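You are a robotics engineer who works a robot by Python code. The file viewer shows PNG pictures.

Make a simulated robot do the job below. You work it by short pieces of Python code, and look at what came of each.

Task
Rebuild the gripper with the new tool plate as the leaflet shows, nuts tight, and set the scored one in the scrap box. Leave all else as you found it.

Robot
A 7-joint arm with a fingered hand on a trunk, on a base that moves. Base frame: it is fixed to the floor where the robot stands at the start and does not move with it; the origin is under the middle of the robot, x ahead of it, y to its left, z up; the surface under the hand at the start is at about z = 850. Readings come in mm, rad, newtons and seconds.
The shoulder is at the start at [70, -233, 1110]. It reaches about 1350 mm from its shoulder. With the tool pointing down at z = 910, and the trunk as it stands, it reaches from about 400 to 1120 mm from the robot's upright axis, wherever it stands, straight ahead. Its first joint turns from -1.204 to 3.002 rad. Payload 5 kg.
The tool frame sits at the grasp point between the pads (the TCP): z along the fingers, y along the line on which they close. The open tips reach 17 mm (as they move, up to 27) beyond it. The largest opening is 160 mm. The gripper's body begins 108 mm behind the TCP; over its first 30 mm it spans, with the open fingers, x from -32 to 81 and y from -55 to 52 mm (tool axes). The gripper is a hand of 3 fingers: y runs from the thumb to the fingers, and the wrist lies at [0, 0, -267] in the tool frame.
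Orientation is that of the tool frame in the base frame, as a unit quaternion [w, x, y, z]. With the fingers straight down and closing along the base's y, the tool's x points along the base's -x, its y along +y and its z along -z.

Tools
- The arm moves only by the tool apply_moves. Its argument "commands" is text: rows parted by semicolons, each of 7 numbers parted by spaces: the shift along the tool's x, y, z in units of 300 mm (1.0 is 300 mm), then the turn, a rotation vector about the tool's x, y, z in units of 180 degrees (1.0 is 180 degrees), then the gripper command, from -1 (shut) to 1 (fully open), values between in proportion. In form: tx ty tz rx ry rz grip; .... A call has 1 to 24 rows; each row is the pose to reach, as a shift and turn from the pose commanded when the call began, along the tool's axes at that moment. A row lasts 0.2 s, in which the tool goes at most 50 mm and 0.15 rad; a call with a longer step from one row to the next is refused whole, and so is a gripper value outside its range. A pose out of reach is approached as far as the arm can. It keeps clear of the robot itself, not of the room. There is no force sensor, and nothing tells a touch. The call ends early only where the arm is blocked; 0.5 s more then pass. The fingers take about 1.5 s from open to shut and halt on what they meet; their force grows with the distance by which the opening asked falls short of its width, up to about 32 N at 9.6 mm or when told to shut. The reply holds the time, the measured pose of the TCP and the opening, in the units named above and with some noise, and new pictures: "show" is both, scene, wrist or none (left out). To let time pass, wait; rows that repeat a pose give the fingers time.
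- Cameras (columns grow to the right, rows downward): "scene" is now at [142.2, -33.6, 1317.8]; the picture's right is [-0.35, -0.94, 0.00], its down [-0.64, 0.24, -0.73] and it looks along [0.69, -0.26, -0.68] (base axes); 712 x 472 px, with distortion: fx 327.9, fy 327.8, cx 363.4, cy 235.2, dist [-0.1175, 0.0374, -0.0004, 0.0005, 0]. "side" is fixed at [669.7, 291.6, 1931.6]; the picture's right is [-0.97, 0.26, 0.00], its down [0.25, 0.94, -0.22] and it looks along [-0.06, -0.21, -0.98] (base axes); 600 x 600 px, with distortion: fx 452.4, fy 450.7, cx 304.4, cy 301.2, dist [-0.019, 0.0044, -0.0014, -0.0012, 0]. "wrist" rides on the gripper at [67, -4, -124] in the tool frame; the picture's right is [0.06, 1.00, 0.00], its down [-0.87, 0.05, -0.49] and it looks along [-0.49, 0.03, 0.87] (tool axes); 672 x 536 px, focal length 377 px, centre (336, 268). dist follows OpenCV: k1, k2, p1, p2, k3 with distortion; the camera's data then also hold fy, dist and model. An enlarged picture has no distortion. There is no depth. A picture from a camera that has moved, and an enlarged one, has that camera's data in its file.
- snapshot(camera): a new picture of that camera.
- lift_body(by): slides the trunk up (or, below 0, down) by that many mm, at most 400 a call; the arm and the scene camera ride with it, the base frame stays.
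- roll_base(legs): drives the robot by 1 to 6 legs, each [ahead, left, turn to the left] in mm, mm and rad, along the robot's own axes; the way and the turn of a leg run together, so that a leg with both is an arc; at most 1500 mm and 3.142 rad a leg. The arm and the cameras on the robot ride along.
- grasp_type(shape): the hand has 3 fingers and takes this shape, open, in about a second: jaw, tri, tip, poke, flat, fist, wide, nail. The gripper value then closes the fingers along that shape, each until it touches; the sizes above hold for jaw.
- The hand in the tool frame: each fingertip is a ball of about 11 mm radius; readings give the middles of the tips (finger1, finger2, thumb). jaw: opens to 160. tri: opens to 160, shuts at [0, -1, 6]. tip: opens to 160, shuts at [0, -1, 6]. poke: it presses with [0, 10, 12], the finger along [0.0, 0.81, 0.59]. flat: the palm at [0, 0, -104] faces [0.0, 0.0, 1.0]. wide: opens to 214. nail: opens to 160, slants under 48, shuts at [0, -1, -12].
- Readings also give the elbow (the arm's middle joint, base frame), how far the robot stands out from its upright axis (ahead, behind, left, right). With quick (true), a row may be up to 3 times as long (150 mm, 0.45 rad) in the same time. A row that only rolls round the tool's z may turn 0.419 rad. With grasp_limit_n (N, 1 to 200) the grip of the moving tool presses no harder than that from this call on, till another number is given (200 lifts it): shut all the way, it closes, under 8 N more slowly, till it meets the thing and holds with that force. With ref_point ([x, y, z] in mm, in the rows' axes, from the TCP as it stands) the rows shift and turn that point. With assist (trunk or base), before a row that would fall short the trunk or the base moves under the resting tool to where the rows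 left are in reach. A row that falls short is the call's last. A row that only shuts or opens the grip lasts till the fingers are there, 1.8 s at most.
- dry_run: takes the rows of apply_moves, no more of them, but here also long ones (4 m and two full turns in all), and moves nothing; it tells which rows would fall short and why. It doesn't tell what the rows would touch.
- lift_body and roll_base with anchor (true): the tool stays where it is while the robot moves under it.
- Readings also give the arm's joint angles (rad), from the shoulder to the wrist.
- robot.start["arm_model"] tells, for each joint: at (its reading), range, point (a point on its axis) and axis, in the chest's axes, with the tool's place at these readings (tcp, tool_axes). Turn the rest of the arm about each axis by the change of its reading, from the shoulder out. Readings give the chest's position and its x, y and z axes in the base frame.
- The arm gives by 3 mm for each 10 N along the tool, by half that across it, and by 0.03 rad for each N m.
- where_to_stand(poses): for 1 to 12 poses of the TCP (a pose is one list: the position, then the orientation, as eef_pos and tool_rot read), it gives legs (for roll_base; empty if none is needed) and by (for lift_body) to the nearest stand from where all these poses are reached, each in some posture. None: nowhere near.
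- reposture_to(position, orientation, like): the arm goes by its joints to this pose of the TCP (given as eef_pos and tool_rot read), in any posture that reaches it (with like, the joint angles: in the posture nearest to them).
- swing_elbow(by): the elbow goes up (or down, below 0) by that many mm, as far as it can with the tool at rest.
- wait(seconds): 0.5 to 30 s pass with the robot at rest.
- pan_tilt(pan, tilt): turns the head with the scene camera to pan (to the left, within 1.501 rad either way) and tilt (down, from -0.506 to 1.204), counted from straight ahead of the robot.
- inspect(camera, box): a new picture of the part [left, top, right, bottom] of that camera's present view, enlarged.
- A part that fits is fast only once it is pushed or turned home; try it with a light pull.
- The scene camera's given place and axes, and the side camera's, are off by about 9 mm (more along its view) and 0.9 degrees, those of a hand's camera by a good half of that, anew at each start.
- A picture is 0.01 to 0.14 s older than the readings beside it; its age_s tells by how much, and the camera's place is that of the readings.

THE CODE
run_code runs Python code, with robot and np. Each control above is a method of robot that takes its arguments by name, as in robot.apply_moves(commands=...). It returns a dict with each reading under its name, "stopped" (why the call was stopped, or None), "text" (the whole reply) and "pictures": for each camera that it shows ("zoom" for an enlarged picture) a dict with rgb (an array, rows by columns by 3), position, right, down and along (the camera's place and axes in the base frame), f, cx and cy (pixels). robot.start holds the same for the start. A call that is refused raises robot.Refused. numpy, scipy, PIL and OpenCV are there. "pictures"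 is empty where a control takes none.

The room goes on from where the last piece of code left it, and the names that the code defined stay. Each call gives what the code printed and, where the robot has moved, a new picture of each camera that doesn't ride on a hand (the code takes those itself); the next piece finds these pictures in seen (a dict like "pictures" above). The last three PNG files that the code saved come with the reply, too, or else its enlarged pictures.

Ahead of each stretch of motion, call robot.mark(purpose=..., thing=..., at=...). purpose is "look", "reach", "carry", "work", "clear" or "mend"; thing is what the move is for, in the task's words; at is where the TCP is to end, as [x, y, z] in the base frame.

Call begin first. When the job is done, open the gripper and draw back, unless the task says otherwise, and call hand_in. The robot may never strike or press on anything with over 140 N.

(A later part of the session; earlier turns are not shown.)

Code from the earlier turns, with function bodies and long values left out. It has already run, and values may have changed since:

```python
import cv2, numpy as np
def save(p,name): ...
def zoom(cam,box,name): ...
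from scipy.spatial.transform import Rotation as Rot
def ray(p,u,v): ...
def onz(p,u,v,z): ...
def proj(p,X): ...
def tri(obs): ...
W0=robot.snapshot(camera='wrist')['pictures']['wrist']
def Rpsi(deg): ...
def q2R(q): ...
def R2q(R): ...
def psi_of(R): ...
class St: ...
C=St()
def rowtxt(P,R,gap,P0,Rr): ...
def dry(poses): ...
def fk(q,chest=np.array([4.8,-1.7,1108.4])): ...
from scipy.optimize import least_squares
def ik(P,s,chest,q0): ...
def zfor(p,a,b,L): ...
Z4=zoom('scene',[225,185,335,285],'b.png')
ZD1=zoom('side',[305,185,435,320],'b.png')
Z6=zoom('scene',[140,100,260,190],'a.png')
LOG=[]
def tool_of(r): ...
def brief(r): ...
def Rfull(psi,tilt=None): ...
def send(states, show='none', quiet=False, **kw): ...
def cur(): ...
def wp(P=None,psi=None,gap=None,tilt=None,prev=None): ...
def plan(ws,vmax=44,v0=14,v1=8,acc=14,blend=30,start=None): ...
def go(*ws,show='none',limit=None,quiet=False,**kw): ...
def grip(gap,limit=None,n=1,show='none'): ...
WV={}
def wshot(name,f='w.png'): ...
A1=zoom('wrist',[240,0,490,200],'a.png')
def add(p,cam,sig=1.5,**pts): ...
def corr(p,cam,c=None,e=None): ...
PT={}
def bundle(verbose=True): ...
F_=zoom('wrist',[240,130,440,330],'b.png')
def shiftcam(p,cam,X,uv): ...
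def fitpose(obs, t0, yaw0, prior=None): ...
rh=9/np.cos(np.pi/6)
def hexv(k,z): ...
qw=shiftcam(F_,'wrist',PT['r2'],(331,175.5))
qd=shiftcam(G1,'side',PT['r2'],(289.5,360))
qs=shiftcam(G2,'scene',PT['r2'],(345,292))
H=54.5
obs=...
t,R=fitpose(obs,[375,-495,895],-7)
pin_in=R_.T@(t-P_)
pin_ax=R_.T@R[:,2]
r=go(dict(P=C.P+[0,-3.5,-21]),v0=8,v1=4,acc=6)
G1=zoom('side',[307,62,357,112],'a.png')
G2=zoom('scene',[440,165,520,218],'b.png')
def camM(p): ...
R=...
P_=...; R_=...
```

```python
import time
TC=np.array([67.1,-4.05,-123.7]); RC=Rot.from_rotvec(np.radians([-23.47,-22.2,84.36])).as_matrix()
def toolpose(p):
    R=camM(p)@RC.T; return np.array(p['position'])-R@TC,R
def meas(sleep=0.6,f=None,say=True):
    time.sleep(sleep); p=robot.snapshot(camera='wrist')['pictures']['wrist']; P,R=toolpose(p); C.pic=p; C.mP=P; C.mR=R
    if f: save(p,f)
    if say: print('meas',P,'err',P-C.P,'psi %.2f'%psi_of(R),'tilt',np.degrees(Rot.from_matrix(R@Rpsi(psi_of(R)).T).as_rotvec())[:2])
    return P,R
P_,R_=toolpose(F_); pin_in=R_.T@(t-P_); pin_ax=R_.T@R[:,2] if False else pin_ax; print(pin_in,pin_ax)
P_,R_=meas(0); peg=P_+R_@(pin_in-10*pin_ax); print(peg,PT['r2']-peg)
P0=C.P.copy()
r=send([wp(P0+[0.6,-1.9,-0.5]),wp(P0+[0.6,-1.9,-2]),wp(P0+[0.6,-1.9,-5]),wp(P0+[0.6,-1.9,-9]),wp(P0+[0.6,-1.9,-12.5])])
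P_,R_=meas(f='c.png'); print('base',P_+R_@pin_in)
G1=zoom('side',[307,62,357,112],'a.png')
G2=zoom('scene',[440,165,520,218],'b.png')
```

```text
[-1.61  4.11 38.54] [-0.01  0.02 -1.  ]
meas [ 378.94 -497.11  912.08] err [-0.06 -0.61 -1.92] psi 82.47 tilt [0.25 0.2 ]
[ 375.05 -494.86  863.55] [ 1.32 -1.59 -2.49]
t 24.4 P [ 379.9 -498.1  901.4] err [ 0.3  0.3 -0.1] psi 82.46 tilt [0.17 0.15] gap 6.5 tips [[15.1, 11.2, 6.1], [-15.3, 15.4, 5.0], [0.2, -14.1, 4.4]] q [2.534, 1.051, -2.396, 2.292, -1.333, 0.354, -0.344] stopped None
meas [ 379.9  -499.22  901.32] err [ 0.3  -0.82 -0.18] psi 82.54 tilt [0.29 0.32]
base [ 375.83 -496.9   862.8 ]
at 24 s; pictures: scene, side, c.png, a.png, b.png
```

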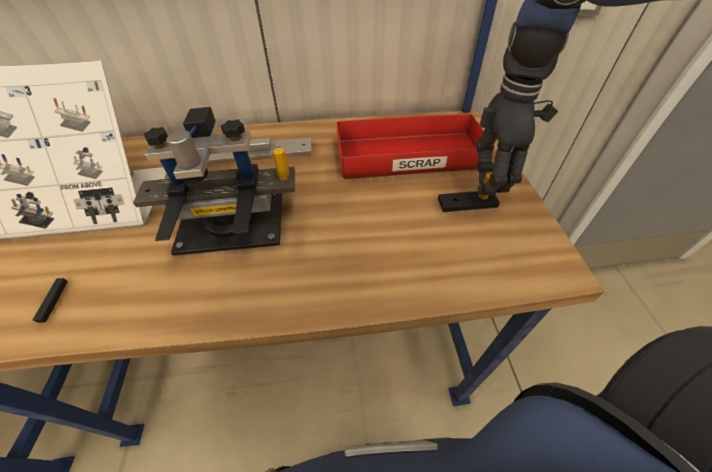

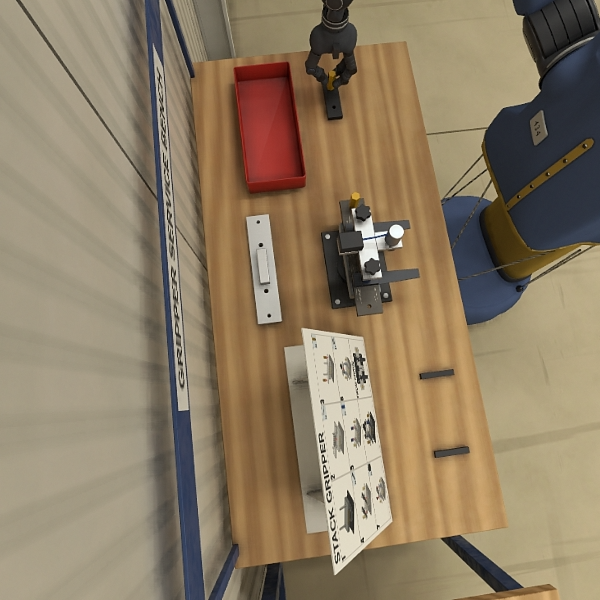

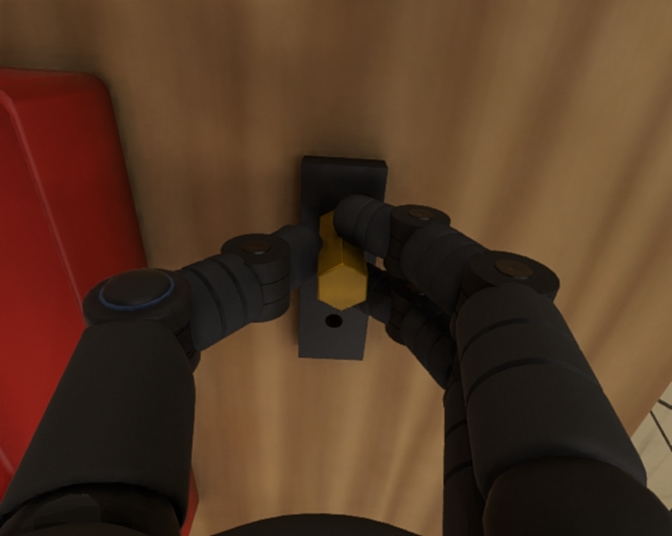

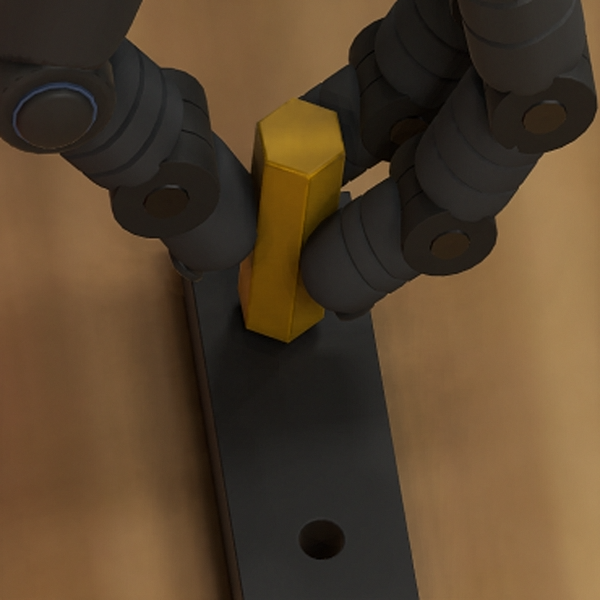

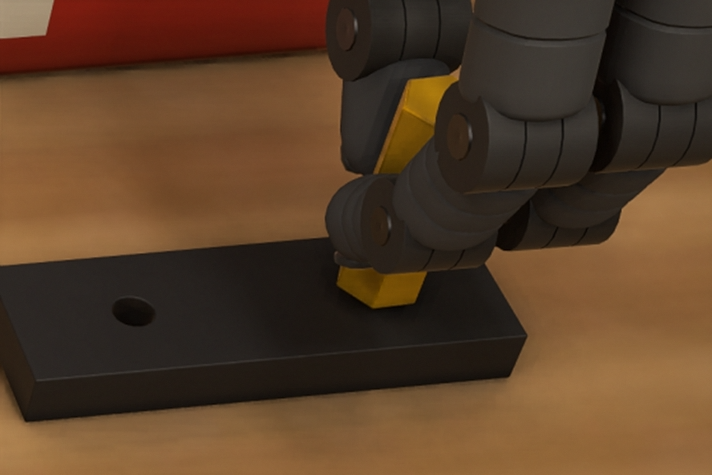

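```python
robot.mark(purpose='clear',thing='left pin',at=[380,-498,960])
r=grip(42)
robot.mark(purpose='reach',thing='right pin',at=[437,-113,984])
def at_tool(X,off,psi=82.6):  # TCP such that X lies at off (tool axes)
    return np.array(X,float)-Rpsi(psi)@np.array(off,float)
T=at_tool(PT['pinR'],[0.5,3.8,0])
r=go(dict(P=C.P+[0,0,70]),dict(P=[T[0]-10,T[1]-60,1055]),dict(P=[T[0],T[1],1050]),dict(P=[T[0],T[1],1028]),v0=10,blend=40)
meas(f='a.png'); pG=C.pic
u,v=proj(corr(pG,'wrist'),PT['pinR'])
B2=zoom('wrist',[u-110,v-110,u+110,v+66],'b.png')
print({n:proj(corr(B2,'wrist'),PT[n]).round(1) for n in ['pinR','oBR','oFR','bBR','bFR','nutR']})
G2=zoom('scene',[440,165,520,218],'c.png')
```

```text
t 25.7 P [ 380.  -498.1  901.6] err [0.4 0.3 0.1] psi 82.46 tilt [0.17 0.15] gap 42.1 tips [[14.8, 31.1, 6.1], [-15.4, 32.3, 6.1], [-0.1, -32.5, 4.7]] q [2.534, 1.051, -2.396, 2.292, -1.333, 0.354, -0.344] stopped None
t 28.9 P [ 439.1 -114.4 1028.3] err [ 1.57 -1.45  0.3 ] psi 82.46 tilt [0.1  0.24] gap 42.1 tips [[14.8, 31.1, 6.1], [-14.5, 31.1, 5.3], [-0.1, -32.5, 4.7]] q [2.402, 0.37, -1.986, 2.049, -1.131, 0.641, 0.22] stopped None
meas [ 440.47 -113.38 1027.83] err [ 2.94 -0.43 -0.17] psi 82.36 tilt [0.22 0.34]
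{'pinR': array([337. , 337.8]), 'oBR': array([179.9, 120.1]), 'oFR': array([483.9, 139.4]), 'bBR': array([188.2, 682.5]), 'bFR': array([449.5, 694.1]), 'nutR': array([319.3, 910.4])}
at 29 s; pictures: scene, side, a.png, b.png, c.png
```

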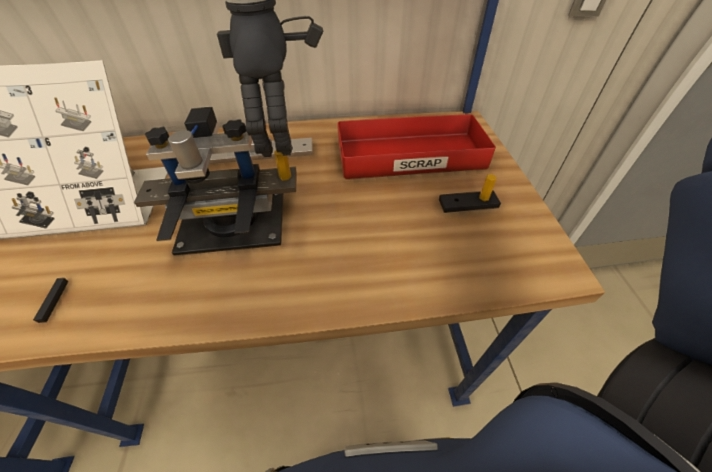

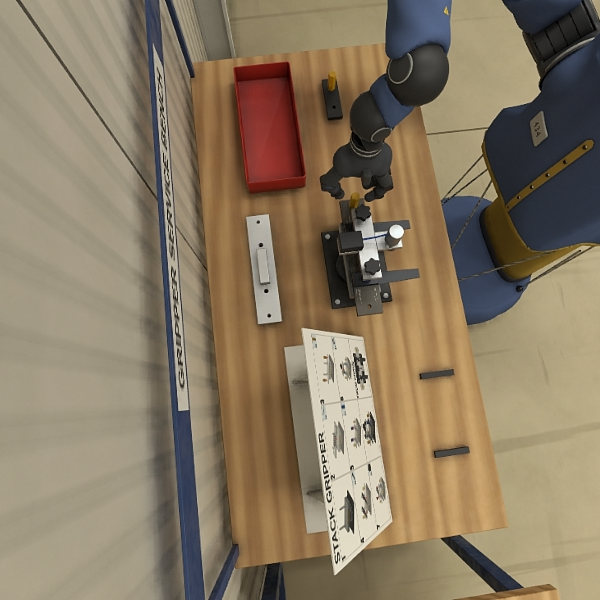

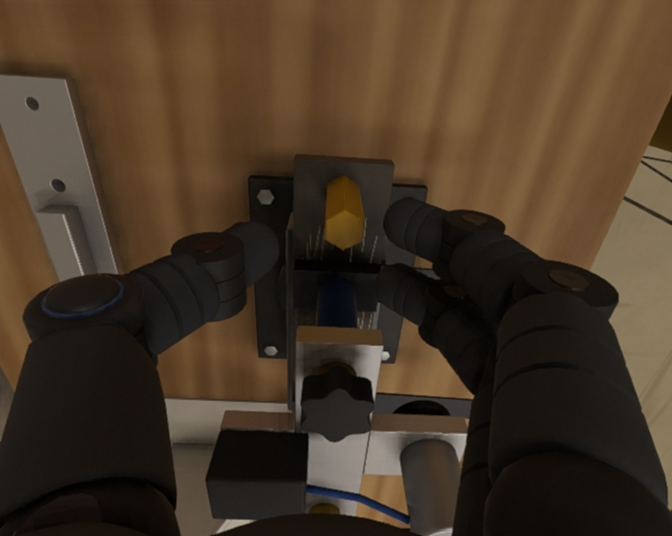

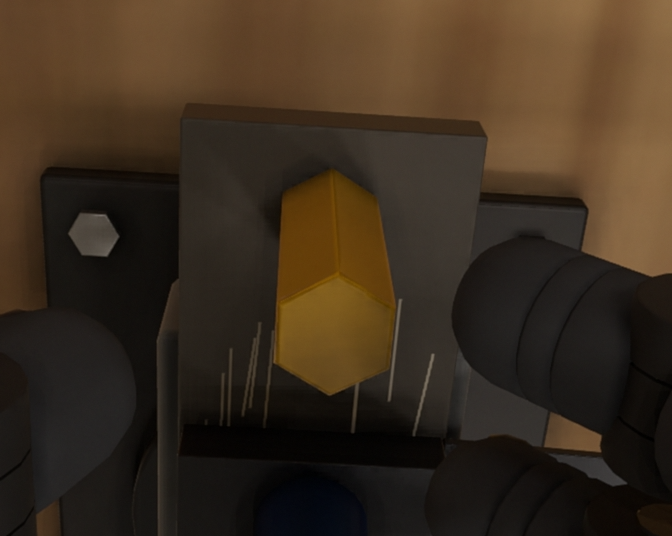

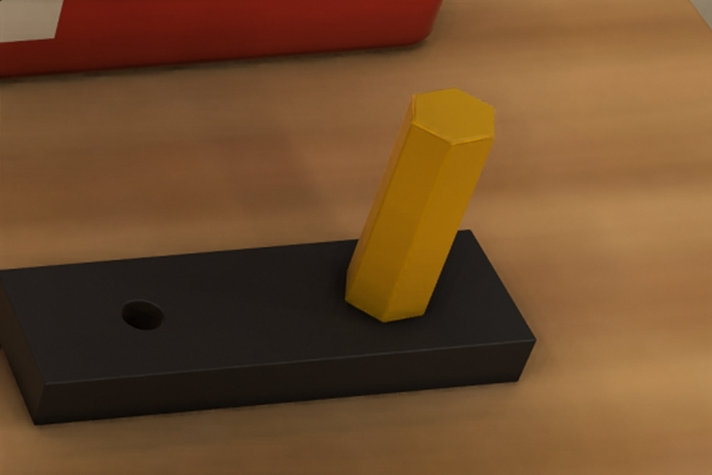

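```python
B3=zoom('wrist',[195,310,495,536],'a.png')
B4=zoom('wrist',[0,60,200,290],'b.png')
B5=zoom('wrist',[340,370,490,490],'c.png')
```

```text
at 29 s; pictures: a.png, b.png, c.png
```

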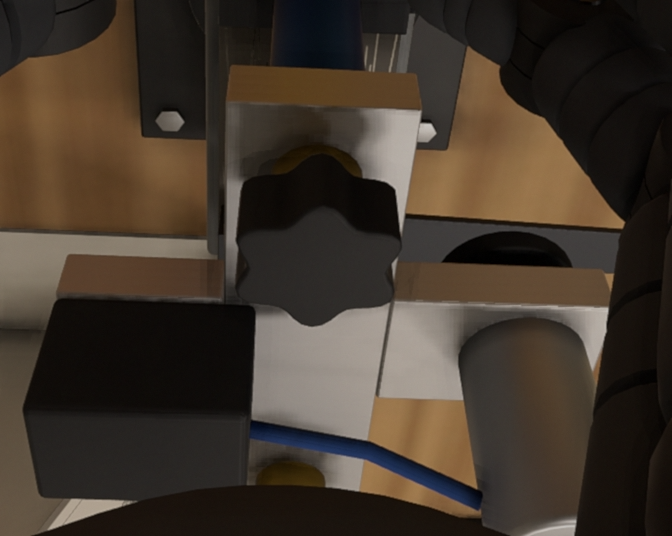

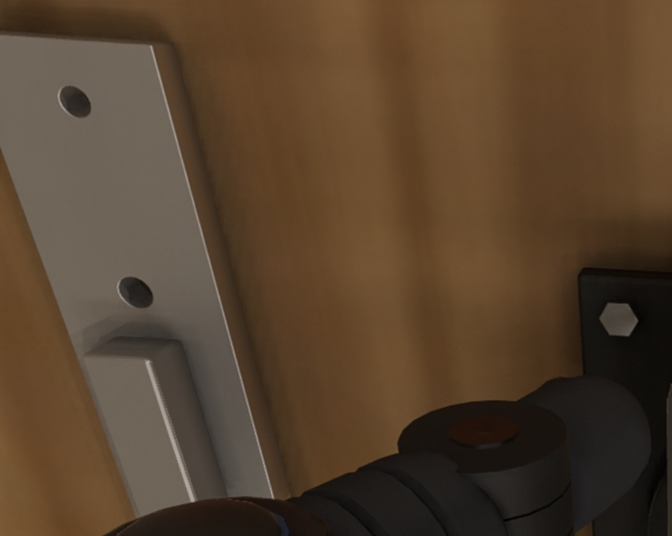

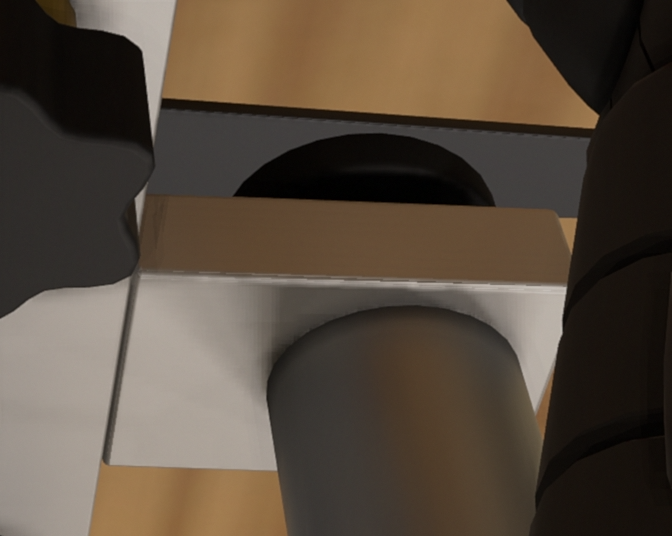

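```python
add(B2,'wrist',1.5,pinR=(334.5,336.5),oBR=(181,119),oFR=(486,137),boltBR=(94,234))
add(B3,'wrist',1.5,bBR=(227,102),bFR=(420,110),boltBL=(170,120),boltFL=(424,132))
add(B4,'wrist',1.2,nhR=(74.5,102),nsR=(135.5,292),nFR=(152,44),boltBR=(618.5,319.5))
bundle(False); print(PT['pinR'],PT['nutR'],PT['nutL'])
def resync(frac=1.0):
    C.P=C.P+frac*(C.mP-C.P)
C.tilt=np.array([0.22,0.2]); C.psi-=0.12; C.R=Rfull(C.psi,C.tilt); resync(0.7)
T=at_tool(PT['pinR'],[0.5,3.8,0]); T[2]=984
r=go(dict(P=T,psi=82.6,gap=36,tilt=[0,0])); meas()
print('pin in tool',C.mR.T@(PT['pinR']-C.mP))
```

```text
wrist [ 2.16 -0.95 -9.49] [-0.6   0.17 -0.23] [0.68 0.82 1.53]
scene [ 1.18  6.33 -7.52] [-0.03  0.67  0.12] [1.23 1.75 1.32]
side [ 2.78 -1.13 -2.32] [-0.09  0.45 -0.54] [2.92 2.33 2.59]
rms 0.5965823365522095 big [('scene', 'nutR', array([0.2, 3.1])), ('scene', 'oFR', array([-0.7,  3.6]))]
[ 433.88 -113.    999.15] [ 440.86  -51.05 1052.59] [ 456.37   67.31 1052.63]
t 30.0 P [ 435.6 -114.9  983.6] err [-2.12 -1.91 -0.4 ] psi 82.78 tilt [-0.08  0.09] gap 36.8 tips [[15.7, 27.8, 6.5], [-15.0, 27.9, 5.7], [0.2, -29.8, 5.3]] q [2.354, 0.367, -2.009, 2.089, -1.096, 0.564, 0.251] stopped None
meas [ 435.81 -114.23  984.04] err [-1.9  -1.24  0.04] psi 82.78 tilt [0.04 0.19]
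pin in tool [ -0.99   2.12 -15.11]
at 30 s; pictures: scene, side
```

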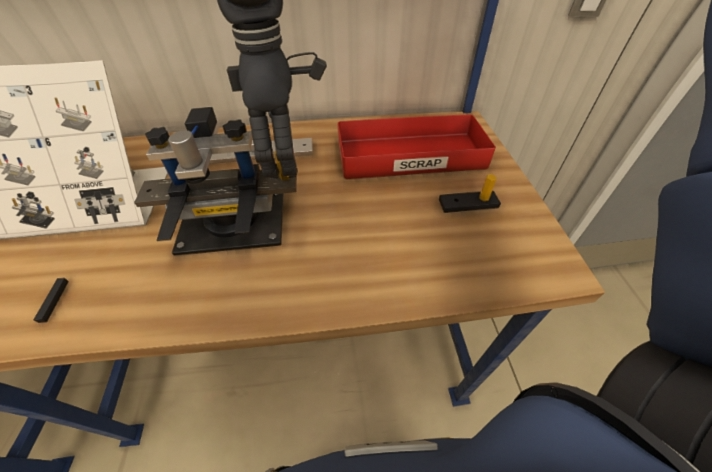

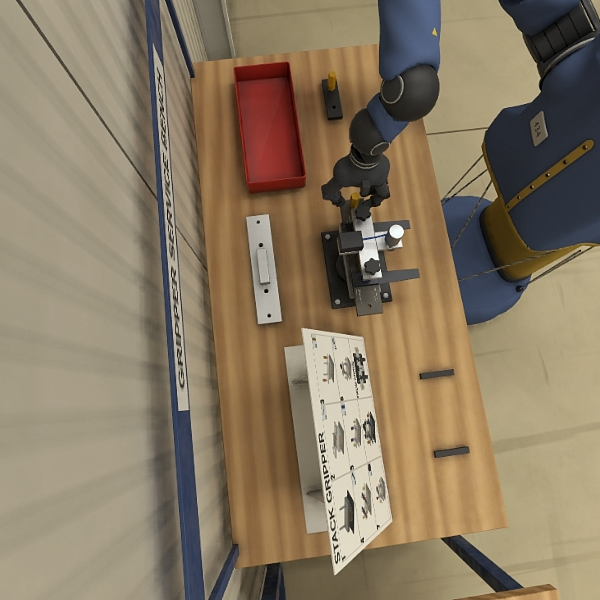

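```python
C.P=C.P+[-1.2,-0.4,0]
r=send([wp(T+[0.2,0.6,0],gap=30),wp(T+[0.2,0.6,0],gap=0)],grasp_limit_n=14); meas()
print('pin in tool',C.mR.T@(PT['pinR']-C.mP))
robot.mark(purpose='carry',thing='right pin',at=[387,-437,901])
T2=at_tool(PT['r1'],[0,4,0])
P0=C.P.copy()
r=go(dict(P=P0+[0,0,14]),dict(P=P0+[0,0,45]),dict(P=[415,-220,1035]),dict(P=[T2[0],T2[1],985]),dict(P=[T2[0],T2[1],920]),v0=4,acc=10,v1=5,blend=40)
meas()
F_=zoom('wrist',[240,130,440,330],'a.png')
G1=zoom('side',[303,70,363,130],'b.png')
G2=zoom('scene',[425,160,515,220],'c.png')
print(proj(corr(G1,'side'),PT['r1']),proj(corr(G2,'scene'),PT['r1']),proj(corr(F_,'wrist'),PT['r1']))
```

```text
t 31.8 P [ 437.2 -113.4  985.4] err [-0.72 -1.01  1.4 ] psi 82.78 tilt [0. 0.] gap 7.2 tips [[15.2, 18.3, 6.4], [-15.5, 11.8, 6.6], [0.6, -16.1, 4.3]] q [2.353, 0.363, -2.009, 2.084, -1.098, 0.565, 0.25] stopped None
meas [ 438.61 -112.05  983.53] err [ 0.69  0.34 -0.47] psi 82.85 tilt [0.03 0.06]
pin in tool [  1.52   4.59 -15.62]
t 36.1 P [ 387.1 -437.8  921.8] err [-0.28 -0.31  1.8 ] psi 82.78 tilt [0. 0.] gap 5.5 tips [[15.1, 16.1, 5.7], [-15.3, 9.6, 6.5], [-0.5, -13.5, 4.9]] q [2.496, 0.935, -2.318, 2.309, -1.274, 0.398, -0.209] stopped None
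meas [ 387.19 -436.8   921.76] err [-0.19  0.69  1.76] psi 82.89 tilt [0.05 0.04]
[308.77 370.29] [234.33 317.78] [331.59 202.5 ]
at 36 s; pictures: scene, side, a.png, b.png, c.png
```

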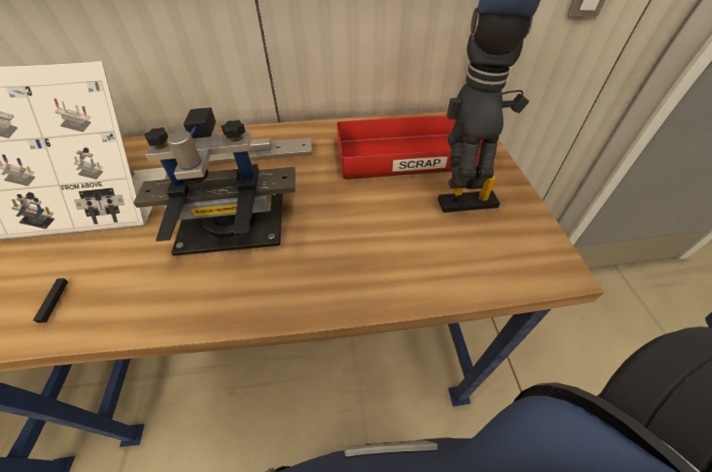

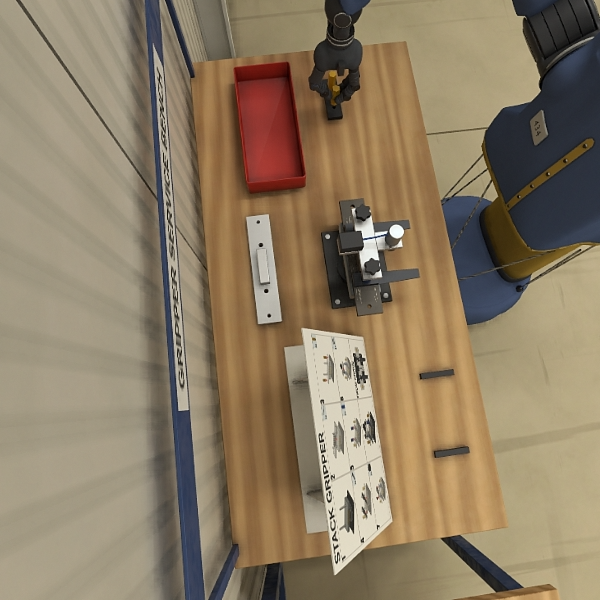

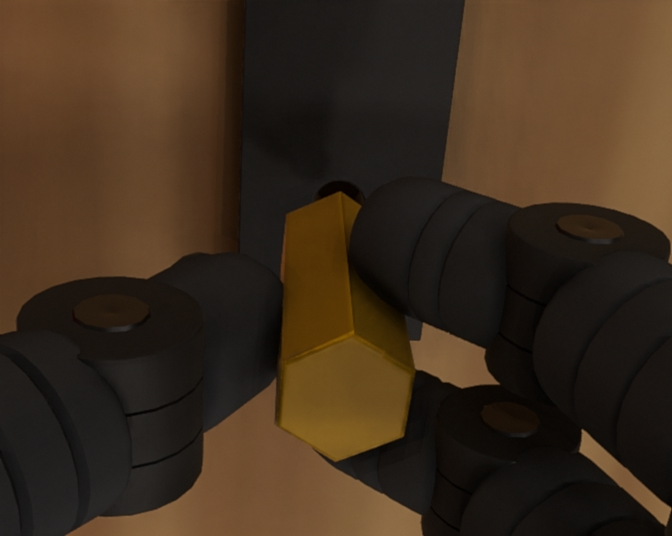

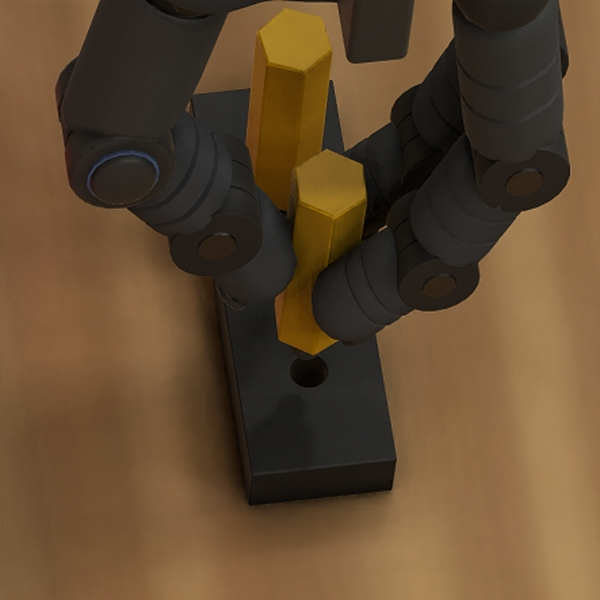

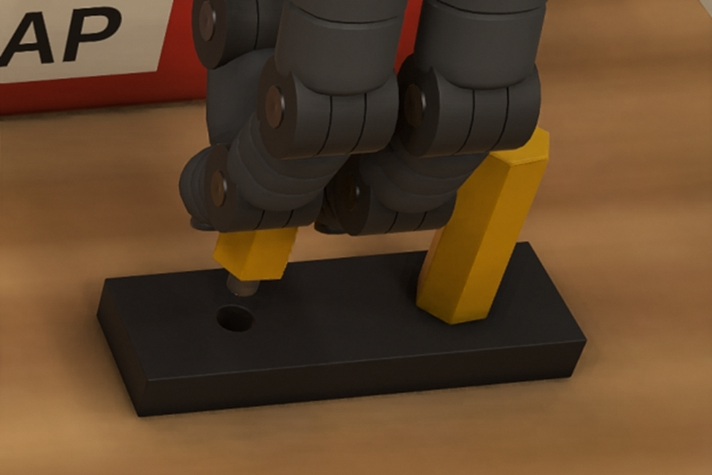

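```python
qw=shiftcam(F_,'wrist',PT['r1'],(340,203)); qd=shiftcam(G1,'side',PT['r1'],(309,371)); qs=shiftcam(G2,'scene',PT['r1'],(235,318.5))
obs=[(qw,hexv(k,H),uv,2.5) for k,uv in zip([0,5,4,3,2,1],[(354,334),(414,371),(406,436),(335,461),(275,424),(284,362)])]+[(qw,hexv(1,0),(286,214),2.5),(qw,hexv(0,0),(341,191),2.5)]
obs+=[(qd,hexv(k,H),uv,1.5) for k,uv in zip([0,5,4,3,2,1],[(326,149),(363,167),(365,200),(333,217),(299,201),(296,168)])]+[(qd,hexv(2,0),(278,337),1.5),(qd,hexv(3,0),(313,355),1.5)]
obs+=[(qs,hexv(3,0),(213,259),1.5),(qs,hexv(4,0),(243,280),1.5),(qs,hexv(5,0),(282,277),1.5)]
t,R=fitpose(obs,[383,-437,883],-7)
peg=t+R@[0,0,-9.5]; print('peg',peg,PT['r1']-peg,proj(qs,peg))
```

```text
t [ 384.74 -437.52  881.59] tilt [-0.51 -1.53] yaw -10.09 sd [0.18 0.18 0.14] [0.23 0.22 0.52] res [-0.2 -0.4  0.3  0.8 -1.2  0.3 -0.2  0.3 -0.2  0.7 -1.  -0.4  0.3 -1.8 -0.4 -1.4  0.9 -0.9  0.7 -2.1  1.9 -0.5  1.3  1.1 -0.6  0.9 -1.1 -0.7 -0.1  1.5  0.
 -0.1 -0.  -0.9 -0.9  0.4 -0.6  1. ]
peg [ 384.99 -437.61  872.09] [ -1.58   0.63 -11.37] [244.03 282.23]
at 36 s; pictures: none, as the robot has not moved
```

```python
P0=C.P+[-1.2,0.5,0]
r=send([wp(P0+[0,0,-d]) for d in (3,7,10,13,16.5,19.5)]); meas()
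F_=zoom('wrist',[240,130,440,330],'a.png')
G2=zoom('scene',[425,160,515,220],'c.png')
```

```text
t 37.7 P [ 389.5 -436.3  908.5] err [3.32 0.69 8.  ] psi 82.78 tilt [ 0.08 -0.09] gap 7.5 tips [[15.6, 14.9, 5.4], [-15.0, 10.5, 5.0], [0.0, -13.8, 4.3]] q [2.468, 0.937, -2.32, 2.309, -1.264, 0.372, -0.208] stopped None
meas [ 389.24 -435.05  908.18] err [3.06 1.94 7.68] psi 82.88 tilt [0.08 0.07]
at 38 s; pictures: scene, side, a.png, c.png
```

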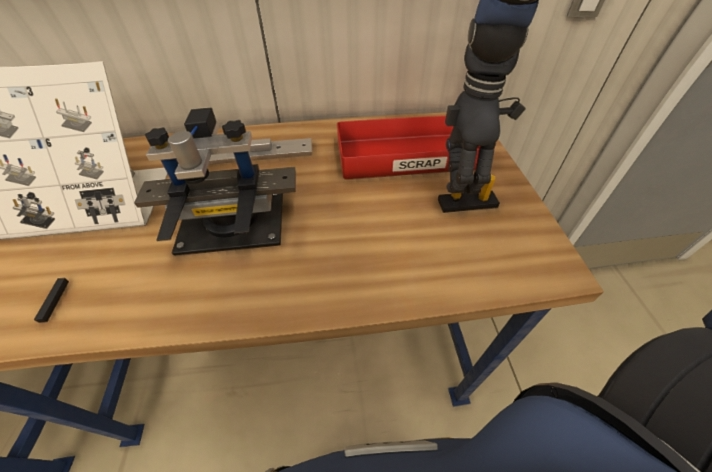

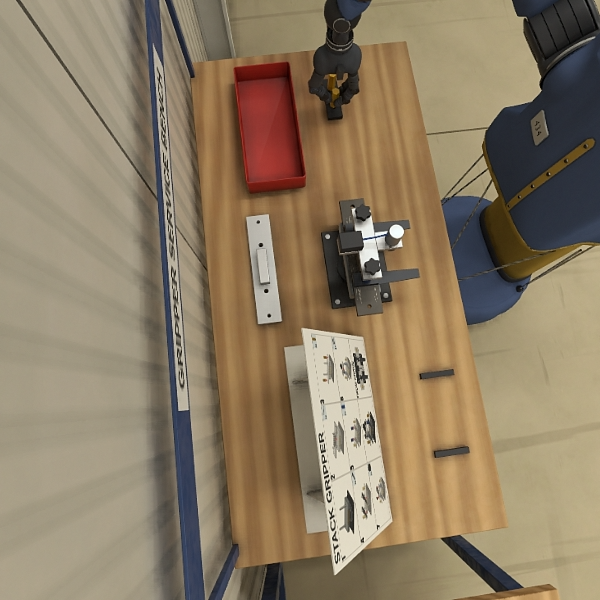

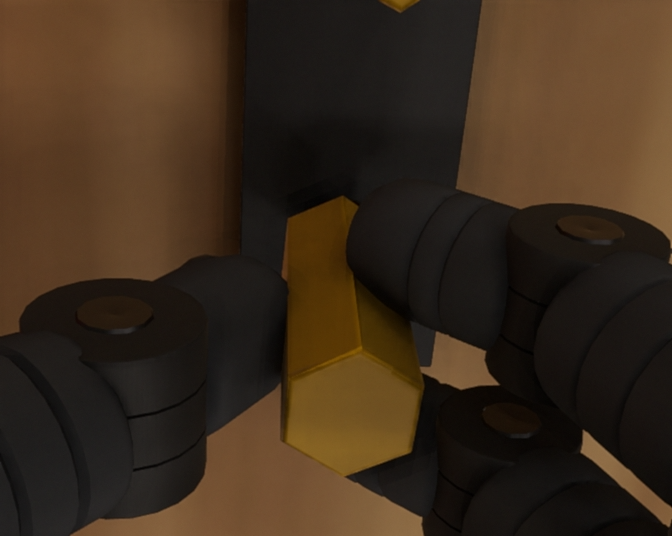

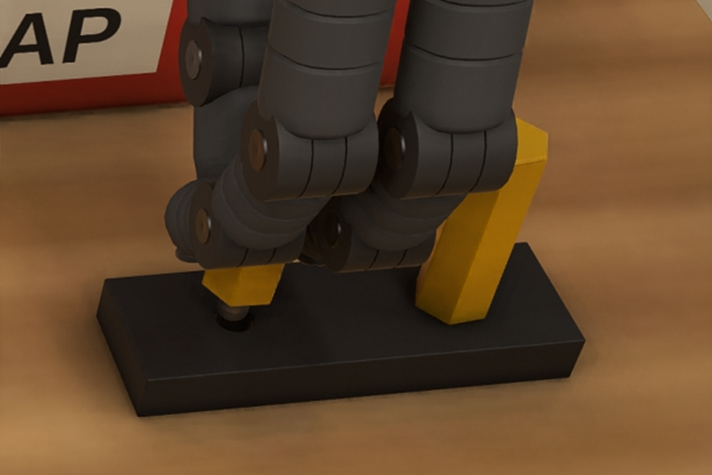

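```python
robot.mark(purpose='mend',thing='right pin',at=[385,-437,901])
P0=C.P.copy()
r=send([wp(P0+[0,0,5]),wp(P0+[-0.3,0,9]),wp(P0+[-1.0,-0.3,10.5])]); meas()
F_=zoom('wrist',[240,130,440,330],'a.png')
G1=zoom('side',[310,80,360,130],'b.png')
G2=zoom('scene',[432,178,492,218],'c.png')
print(proj(corr(G1,'side'),PT['r1']),proj(corr(G2,'scene'),PT['r1']),proj(corr(F_,'wrist'),PT['r1']))
```

```text
t 38.7 P [ 388.  -437.5  912.3] err [ 2.82 -0.21  1.3 ] psi 82.78 tilt [0. 0.] gap 5.9 tips [[14.7, 16.1, 6.1], [-14.6, 9.6, 6.1], [0.0, -13.8, 4.3]] q [2.477, 0.941, -2.313, 2.314, -1.272, 0.382, -0.206] stopped None
meas [ 387.25 -436.51  912.55] err [2.07 0.77 1.55] psi 82.96 tilt [0.04 0.08]
[287.14 324.54] [274.6  261.28] [331.9  218.18]
at 39 s; pictures: scene, side, a.png, b.png, c.png
```

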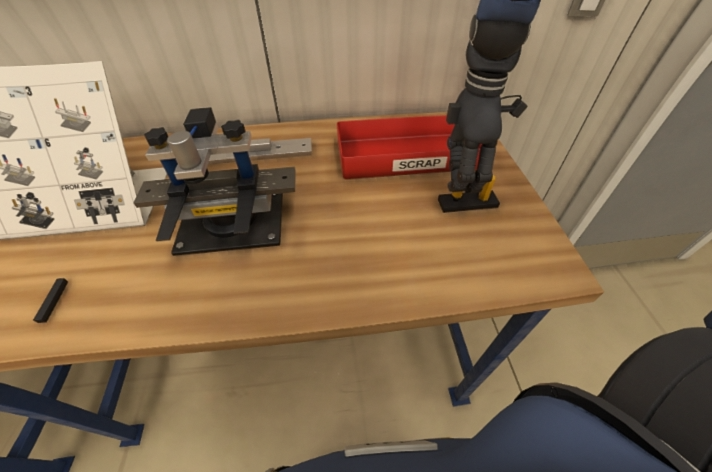

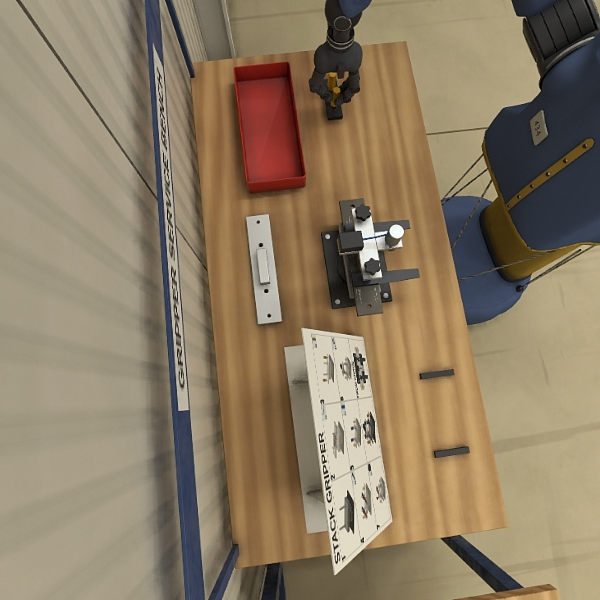

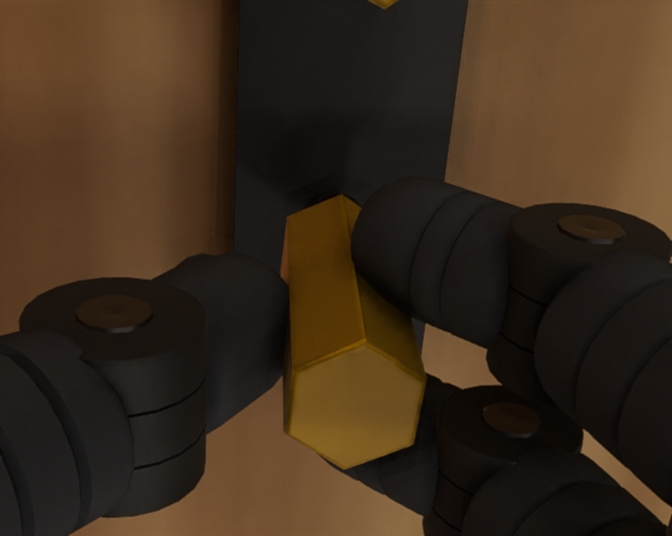

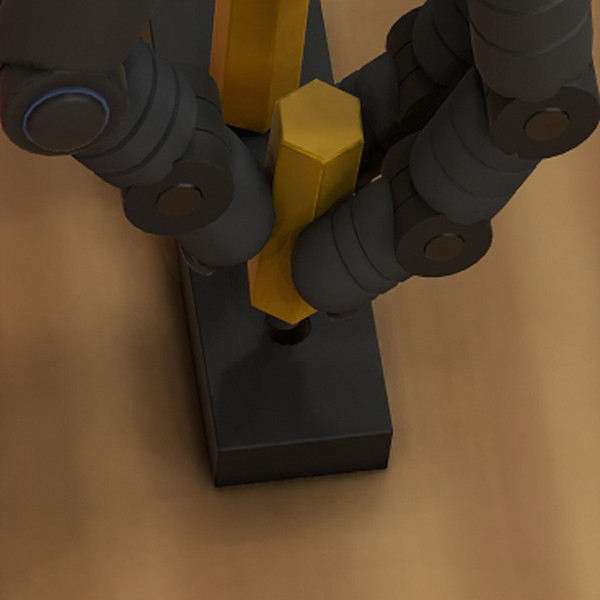

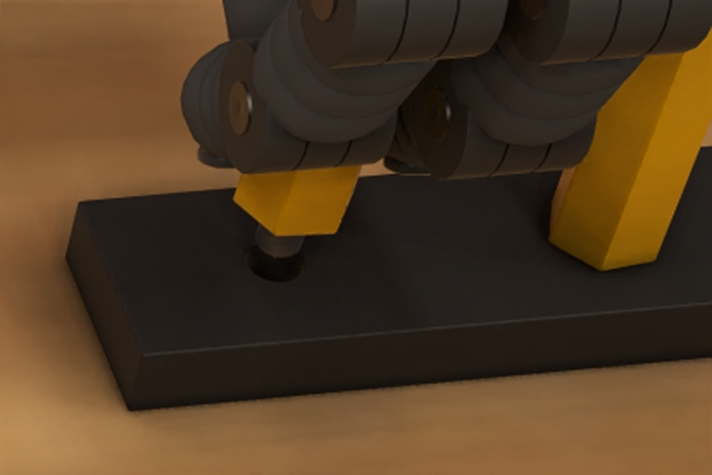

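```python
qw=shiftcam(F_,'wrist',PT['r1'],(338.5,218)); qd=shiftcam(G1,'side',PT['r1'],(288,326)); qs=shiftcam(G2,'scene',PT['r1'],(276.5,263))
obs=[(qw,hexv(k,H),uv,3) for k,uv in zip([0,5,4,3,2,1],[(364,341),(424,378),(415,444),(344,470),(285,431),(294,370)])]+[(qw,hexv(1,0),(287,217),3),(qw,hexv(0,0),(343,195),3)]
obs+=[(qd,hexv(k,H),uv,1.5) for k,uv in zip([0,5,4,3,2,1],[(316,79),(360,101),(362,141),(324,162),(283,141),(279,101)])]+[(qd,hexv(2,0),(251,304),1.5),(qd,hexv(3,0),(292,325),1.5)]
obs+=[(qs,hexv(3,0),(234,202),1.5),(qs,hexv(4,0),(276,236),1.5),(qs,hexv(5,0),(337,233),1.5)]
t,R=fitpose(obs,[383,-437,873],-7)
peg=t+R@[0,0,-9.5]; print('peg',peg,PT['r1']-peg,proj(qs,peg),proj(qd,peg))
print(tri([(qs,279,244),(qd,283,315)]))
```

```text
t [ 384.37 -437.29  874.97] tilt [-0.55 -2.97] yaw -10.85 sd [0.16 0.15 0.13] [0.19 0.21 0.5 ] res [ 1.  -0.1  1.4  1.  -0.1  0.5  0.2  0.3 -0.2  1.3 -0.3 -0.3  0.1 -1.1 -0.5 -1.2  0.2 -0.6 -0.1 -1.6  1.3 -0.1  0.2  0.5 -1.6  0.8 -1.5 -0.8 -0.5  1.5 -0.1
  0.7  0.4 -0.8  0.4  0.6 -0.5  0.9]
peg [ 384.86 -437.38  865.48] [-1.45  0.41 -4.75] [280.99 237.11] [282.88 312.41]
(array([ 384.69, -437.42,  864.14]), [0.2, 0.2])
at 39 s; pictures: none, as the robot has not moved
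```

```python
P0=C.P+[-1.8,0.2,0]
r=send([wp(P0+[0,0,-0.5]),wp(P0+[0,0,-2]),wp(P0+[0,0,-4.5])]); meas()
G1=zoom('side',[310,80,360,130],'b.png')
G2=zoom('scene',[432,178,492,218],'c.png')
```

```text
t 39.5 P [ 386.8 -437.1  909.2] err [ 3.42 -0.01  2.7 ] psi 82.78 tilt [-0.08  0.09] gap 5.7 tips [[14.7, 16.1, 6.1], [-14.6, 9.6, 6.1], [0.0, -13.8, 4.3]] q [2.48, 0.937, -2.327, 2.318, -1.262, 0.375, -0.202] stopped None
meas [ 387.42 -437.09  908.51] err [4.04 0.   2.01] psi 82.86 tilt [0.01 0.05]
at 39 s; pictures: scene, side, b.png, c.png
```

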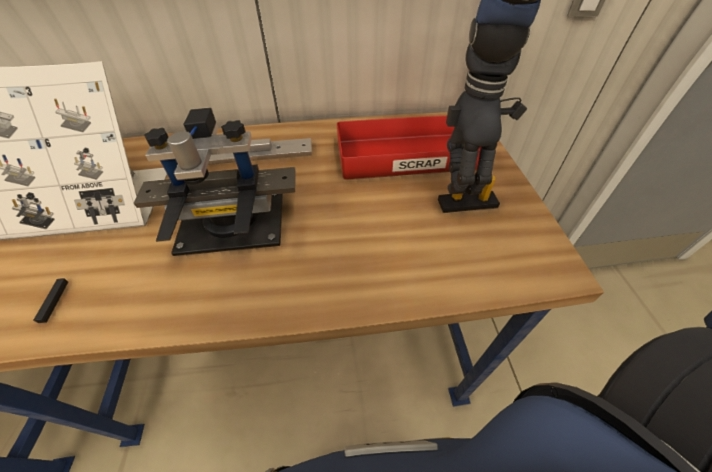

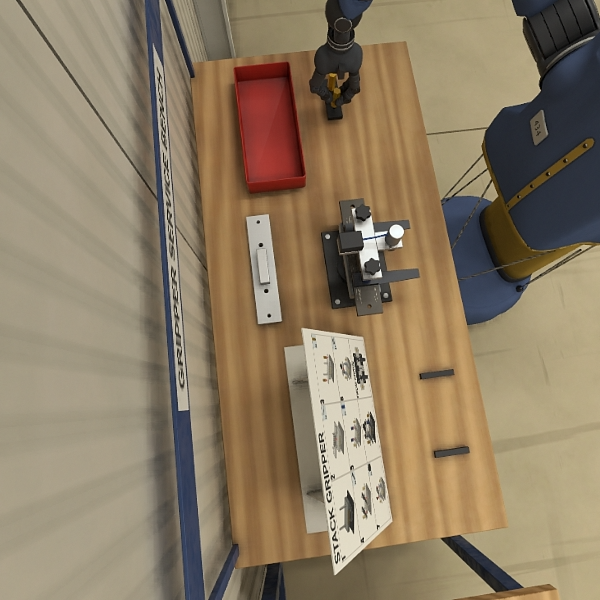

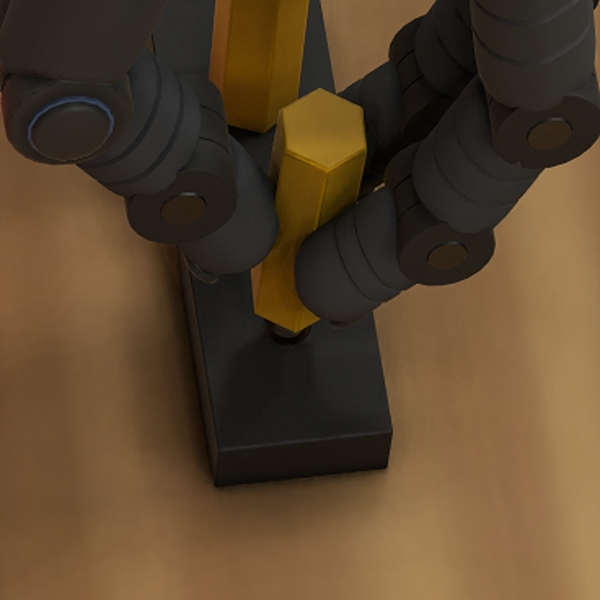

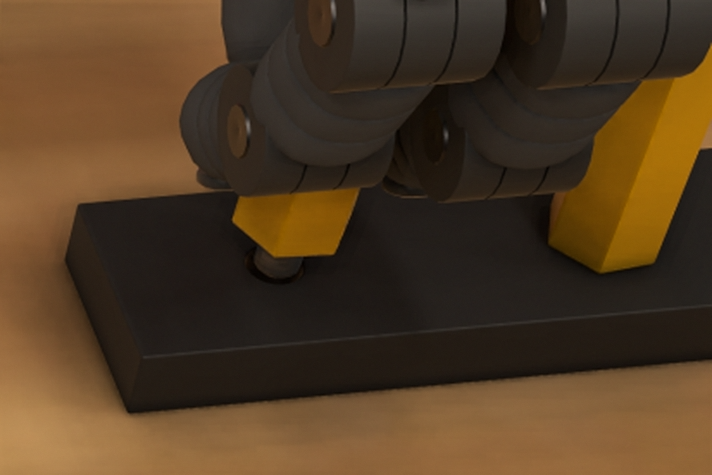

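```python
robot.mark(purpose='carry',thing='right pin',at=[387,-437,900])
P0=C.P+[-0.3,0,0]
r=send([wp(P0+[0,0,-2]),wp(P0+[0,0,-5]),wp(P0+[0,0,-8.5])]); meas()
G2=zoom('scene',[432,178,492,218],'c.png')
```

```text
t 40.3 P [ 386.5 -436.6  899.7] err [3.42 0.49 1.7 ] psi 82.78 tilt [0. 0.] gap 5.7 tips [[14.7, 16.1, 6.1], [-14.6, 9.6, 6.1], [0.0, -13.8, 4.3]] q [2.464, 0.939, -2.328, 2.323, -1.255, 0.358, -0.199] stopped None
meas [ 385.72 -436.47  899.32] err [2.64 0.62 1.32] psi 82.89 tilt [0.11 0.12]
at 40 s; pictures: scene, side, c.png
```

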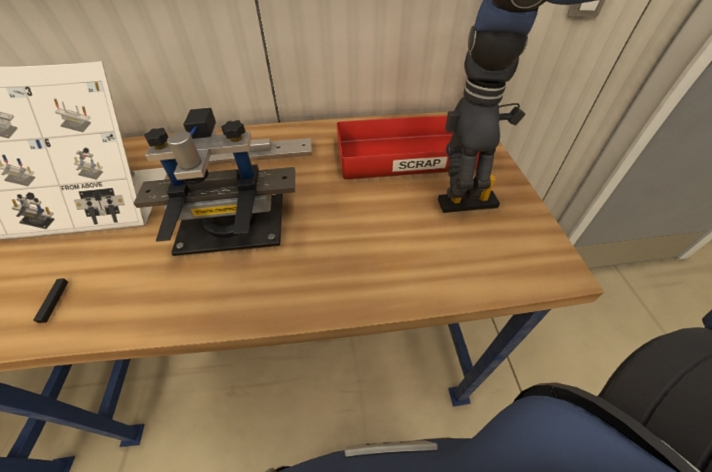

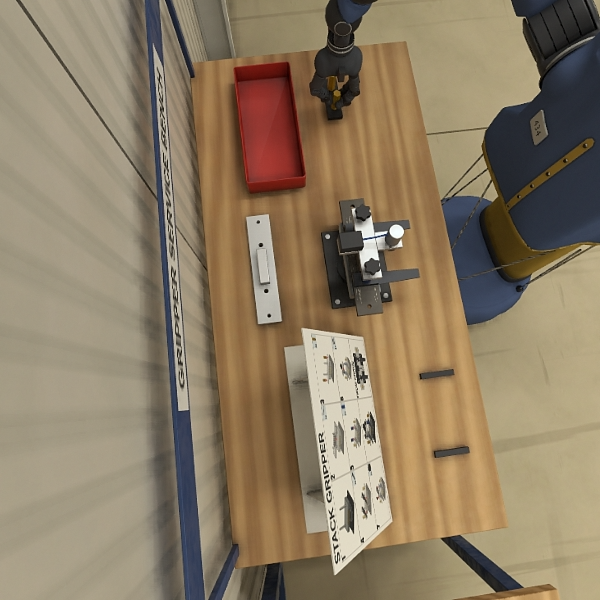

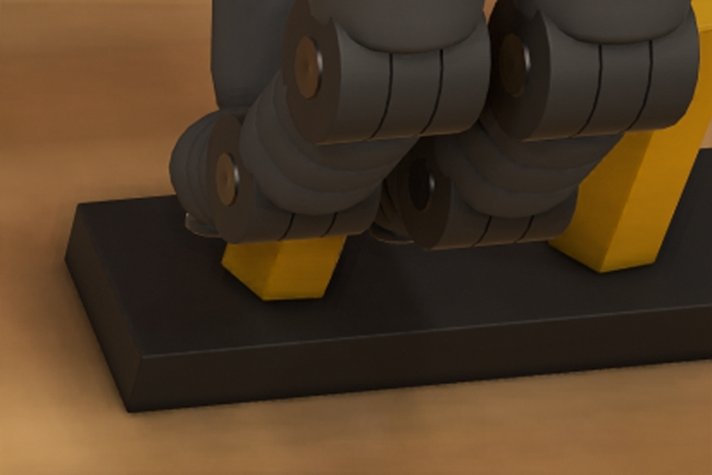

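```python
def intool(p,cam,u,v,x,pose):
    o,d=ray(corr(p,cam),u,v); P,R=pose; o=R.T@(o-P); d=R.T@d; return o+d*(x-o[0])/d[0]
pose=toolpose(F_)
for x in (11,13): print('gap6 thumb DIP',intool(F_,'wrist',114,313,x,pose),'f1 DIP',intool(F_,'wrist',592,229,15+x-1,pose),'f2 DIP',intool(F_,'wrist',511,419,-15+x-1,pose))
pose=toolpose(pG)
for x in (13,): print('gap42 thumb DIP',intool(pG,'wrist',207,246,x,pose),'PIP',intool(pG,'wrist',75,295,x+3,pose),'f1 DIP',intool(pG,'wrist',476,220,15+x-1,pose),'PIP',intool(pG,'wrist',567,280,15+x+1,pose))
pose=toolpose(W0)
for x in (13,): print('gap160 thumb DIP',intool(W0,'wrist',71,240,x,pose),'PIP',intool(W0,'wrist',52,305,x+3,pose),'f1 DIP',intool(W0,'wrist',588,232,15+x-1,pose),'PIP',intool(W0,'wrist',623,293,15+x+1,pose))
c0=(PT['nutL']+PT['nutR'])/2; eu=PT['pinL']-PT['pinR']; eu[2]=0; eu/=np.linalg.norm(eu); ev=np.array([eu[1],-eu[0],0]); c0[2]=0
def uvz(X): X=np.array(X)-c0; return np.array([X@eu,X@ev,X[2]])
def xyz(u,v,z): return c0+u*eu+v*ev+[0,0,z]
print(c0,eu,ev,np.degrees(np.arctan2(eu[1],eu[0])))
cs=lambda p:corr(p,'scene'); cd=lambda p:corr(p,'side'); cw=lambda p:corr(p,'wrist')
for n,ob in dict(vFR=[(cs(Z6),407,121),(cd(ZD1),259,204),(cw(B3),251,419)],vFL=[(cs(Z6),290,127),(cd(ZD1),269,274)],vBR=[(cs(Z6),434,48),(cd(ZD1),161,214),(cw(B3),25,408)],vBL=[(cs(Z6),324,55),(cd(ZD1),170,284),(cw(B3),40,496)],cyl=[(cs(Z6),270,196),(cd(ZD1),413,204),(cs(Z4),286,91)],armFR=[(cs(Z6),394,365),(cs(Z4),405,276),(cw(B3),610,307)],armFL=[(cs(Z6),249,376),(cs(Z4),234,293),(cd(ZD1),441,274)],armFRb=[(cs(Z6),408,398),(cs(Z4),412,306),(cw(B3),603,270)],rearR=[(cs(Z6),463,127),(cw(B3),56,296)]).items():
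    X,e=tri(ob); print(n,uvz(X),e)
for n in PT: print(n,uvz(PT[n]))
tips=[(312,48),(403,120),(393,250),(293,295),(205,228),(212,102)]; vall=[(355,97),(388,182),(338,262),(255,252),(217,167),(268,90)]
for L in (tips,vall):
    Q=np.array([uvz(onz(cw(A1),*q,PT['nutL'][2]))-uvz(PT['nutL']) for q in L]); print(np.hypot(Q[:,0],Q[:,1]),np.degrees(np.arctan2(Q[:,1],Q[:,0])))
```

```text
gap6 thumb DIP [ 11.   -26.1  -12.61] f1 DIP [25.   35.9  -7.56] f2 DIP [-5.   29.98 -7.67]
gap6 thumb DIP [ 13.   -25.33 -16.46] f1 DIP [ 27.    34.31 -12.76] f2 DIP [ -3.    29.15 -10.86]
gap42 thumb DIP [ 13.   -41.83 -18.07] PIP [ 16.   -63.37 -54.  ] f1 DIP [ 27.    47.55 -14.55] PIP [ 29.    56.02 -54.81]
gap160 thumb DIP [ 13.   -85.75 -19.6 ] PIP [ 16.   -66.07 -58.5 ] f1 DIP [ 27.    83.3  -18.86] PIP [ 29.    66.75 -59.31]
[448.62   8.13   0.  ] [0.12 0.99 0.  ] [ 0.99 -0.12  0.  ] 82.89709822639874
vFR [ -17.06   12.51 1056.92] [0.7, 0.6, 0.4]
vFL [  17.71   13.54 1057.02] [0.4, 0.4]
vBR [ -17.7    59.04 1056.81] [0.6, 0.6, 0.7]
vBL [  16.98   59.68 1056.51] [0.4, 0.2, 0.5]
cyl [  -0.35  -54.51 1074.1 ] [0.7, 0.8, 0.2]
armFR [ -19.4   -72.6  1028.66] [0.5, 0.4, 0.1]
armFL [  19.87  -73.65 1029.58] [0.2, 0.6, 0.4]
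armFRb [ -19.61  -73.89 1018.18] [0.3, 0.3, 0.1]
rearR [ -17.49   59.97 1029.13] [0.0, 0.0]
bBL [  79.81   19.98 1029.68]
bBR [ -79.74   19.91 1029.64]
bFL [  79.73  -19.25 1029.67]
bFR [ -79.61  -19.01 1029.64]
boltBL [ 84.29  60.19 859.28]
boltBR [-85.15  60.18 859.3 ]
boltFL [ 85.27 -59.68 859.29]
boltFR [-84.77 -59.27 859.29]
nBL [114.72 257.71 858.28]
nBR [-164.46  257.59  858.27]
nFL [115.   200.49 858.28]
nFR [-164.74  199.9   858.24]
nhL [ 97.07 229.18 858.3 ]
nhR [-146.75  229.09  858.3 ]
nsL [ 35.16 229.25 858.28]
nsR [-85.06 229.09 858.28]
nutL [  59.69    0.38 1052.63]
nutR [ -59.69   -0.38 1052.59]
oBL [139.07  28.98 944.65]
oBR [-139.59   28.84  944.63]
oFL [139.04 -28.17 944.71]
oFR [-139.44  -28.01  944.69]
pinL [121.6    0.36 999.09]
pinR [-122.02    0.36  999.15]
r1 [-449.75   -9.67  860.73]
r2 [-509.74   -9.56  860.71]
[16.81 16.83 18.08 17.35 17.28 17.29] [ 179.01 -120.74  -58.32    0.64   61.09  121.23]
[13.   13.29 13.63 13.25 13.62 12.81] [-148.49  -90.52  -29.4    31.37   91.51  149.93]
at 40 s; pictures: none, as the robot has not moved
```

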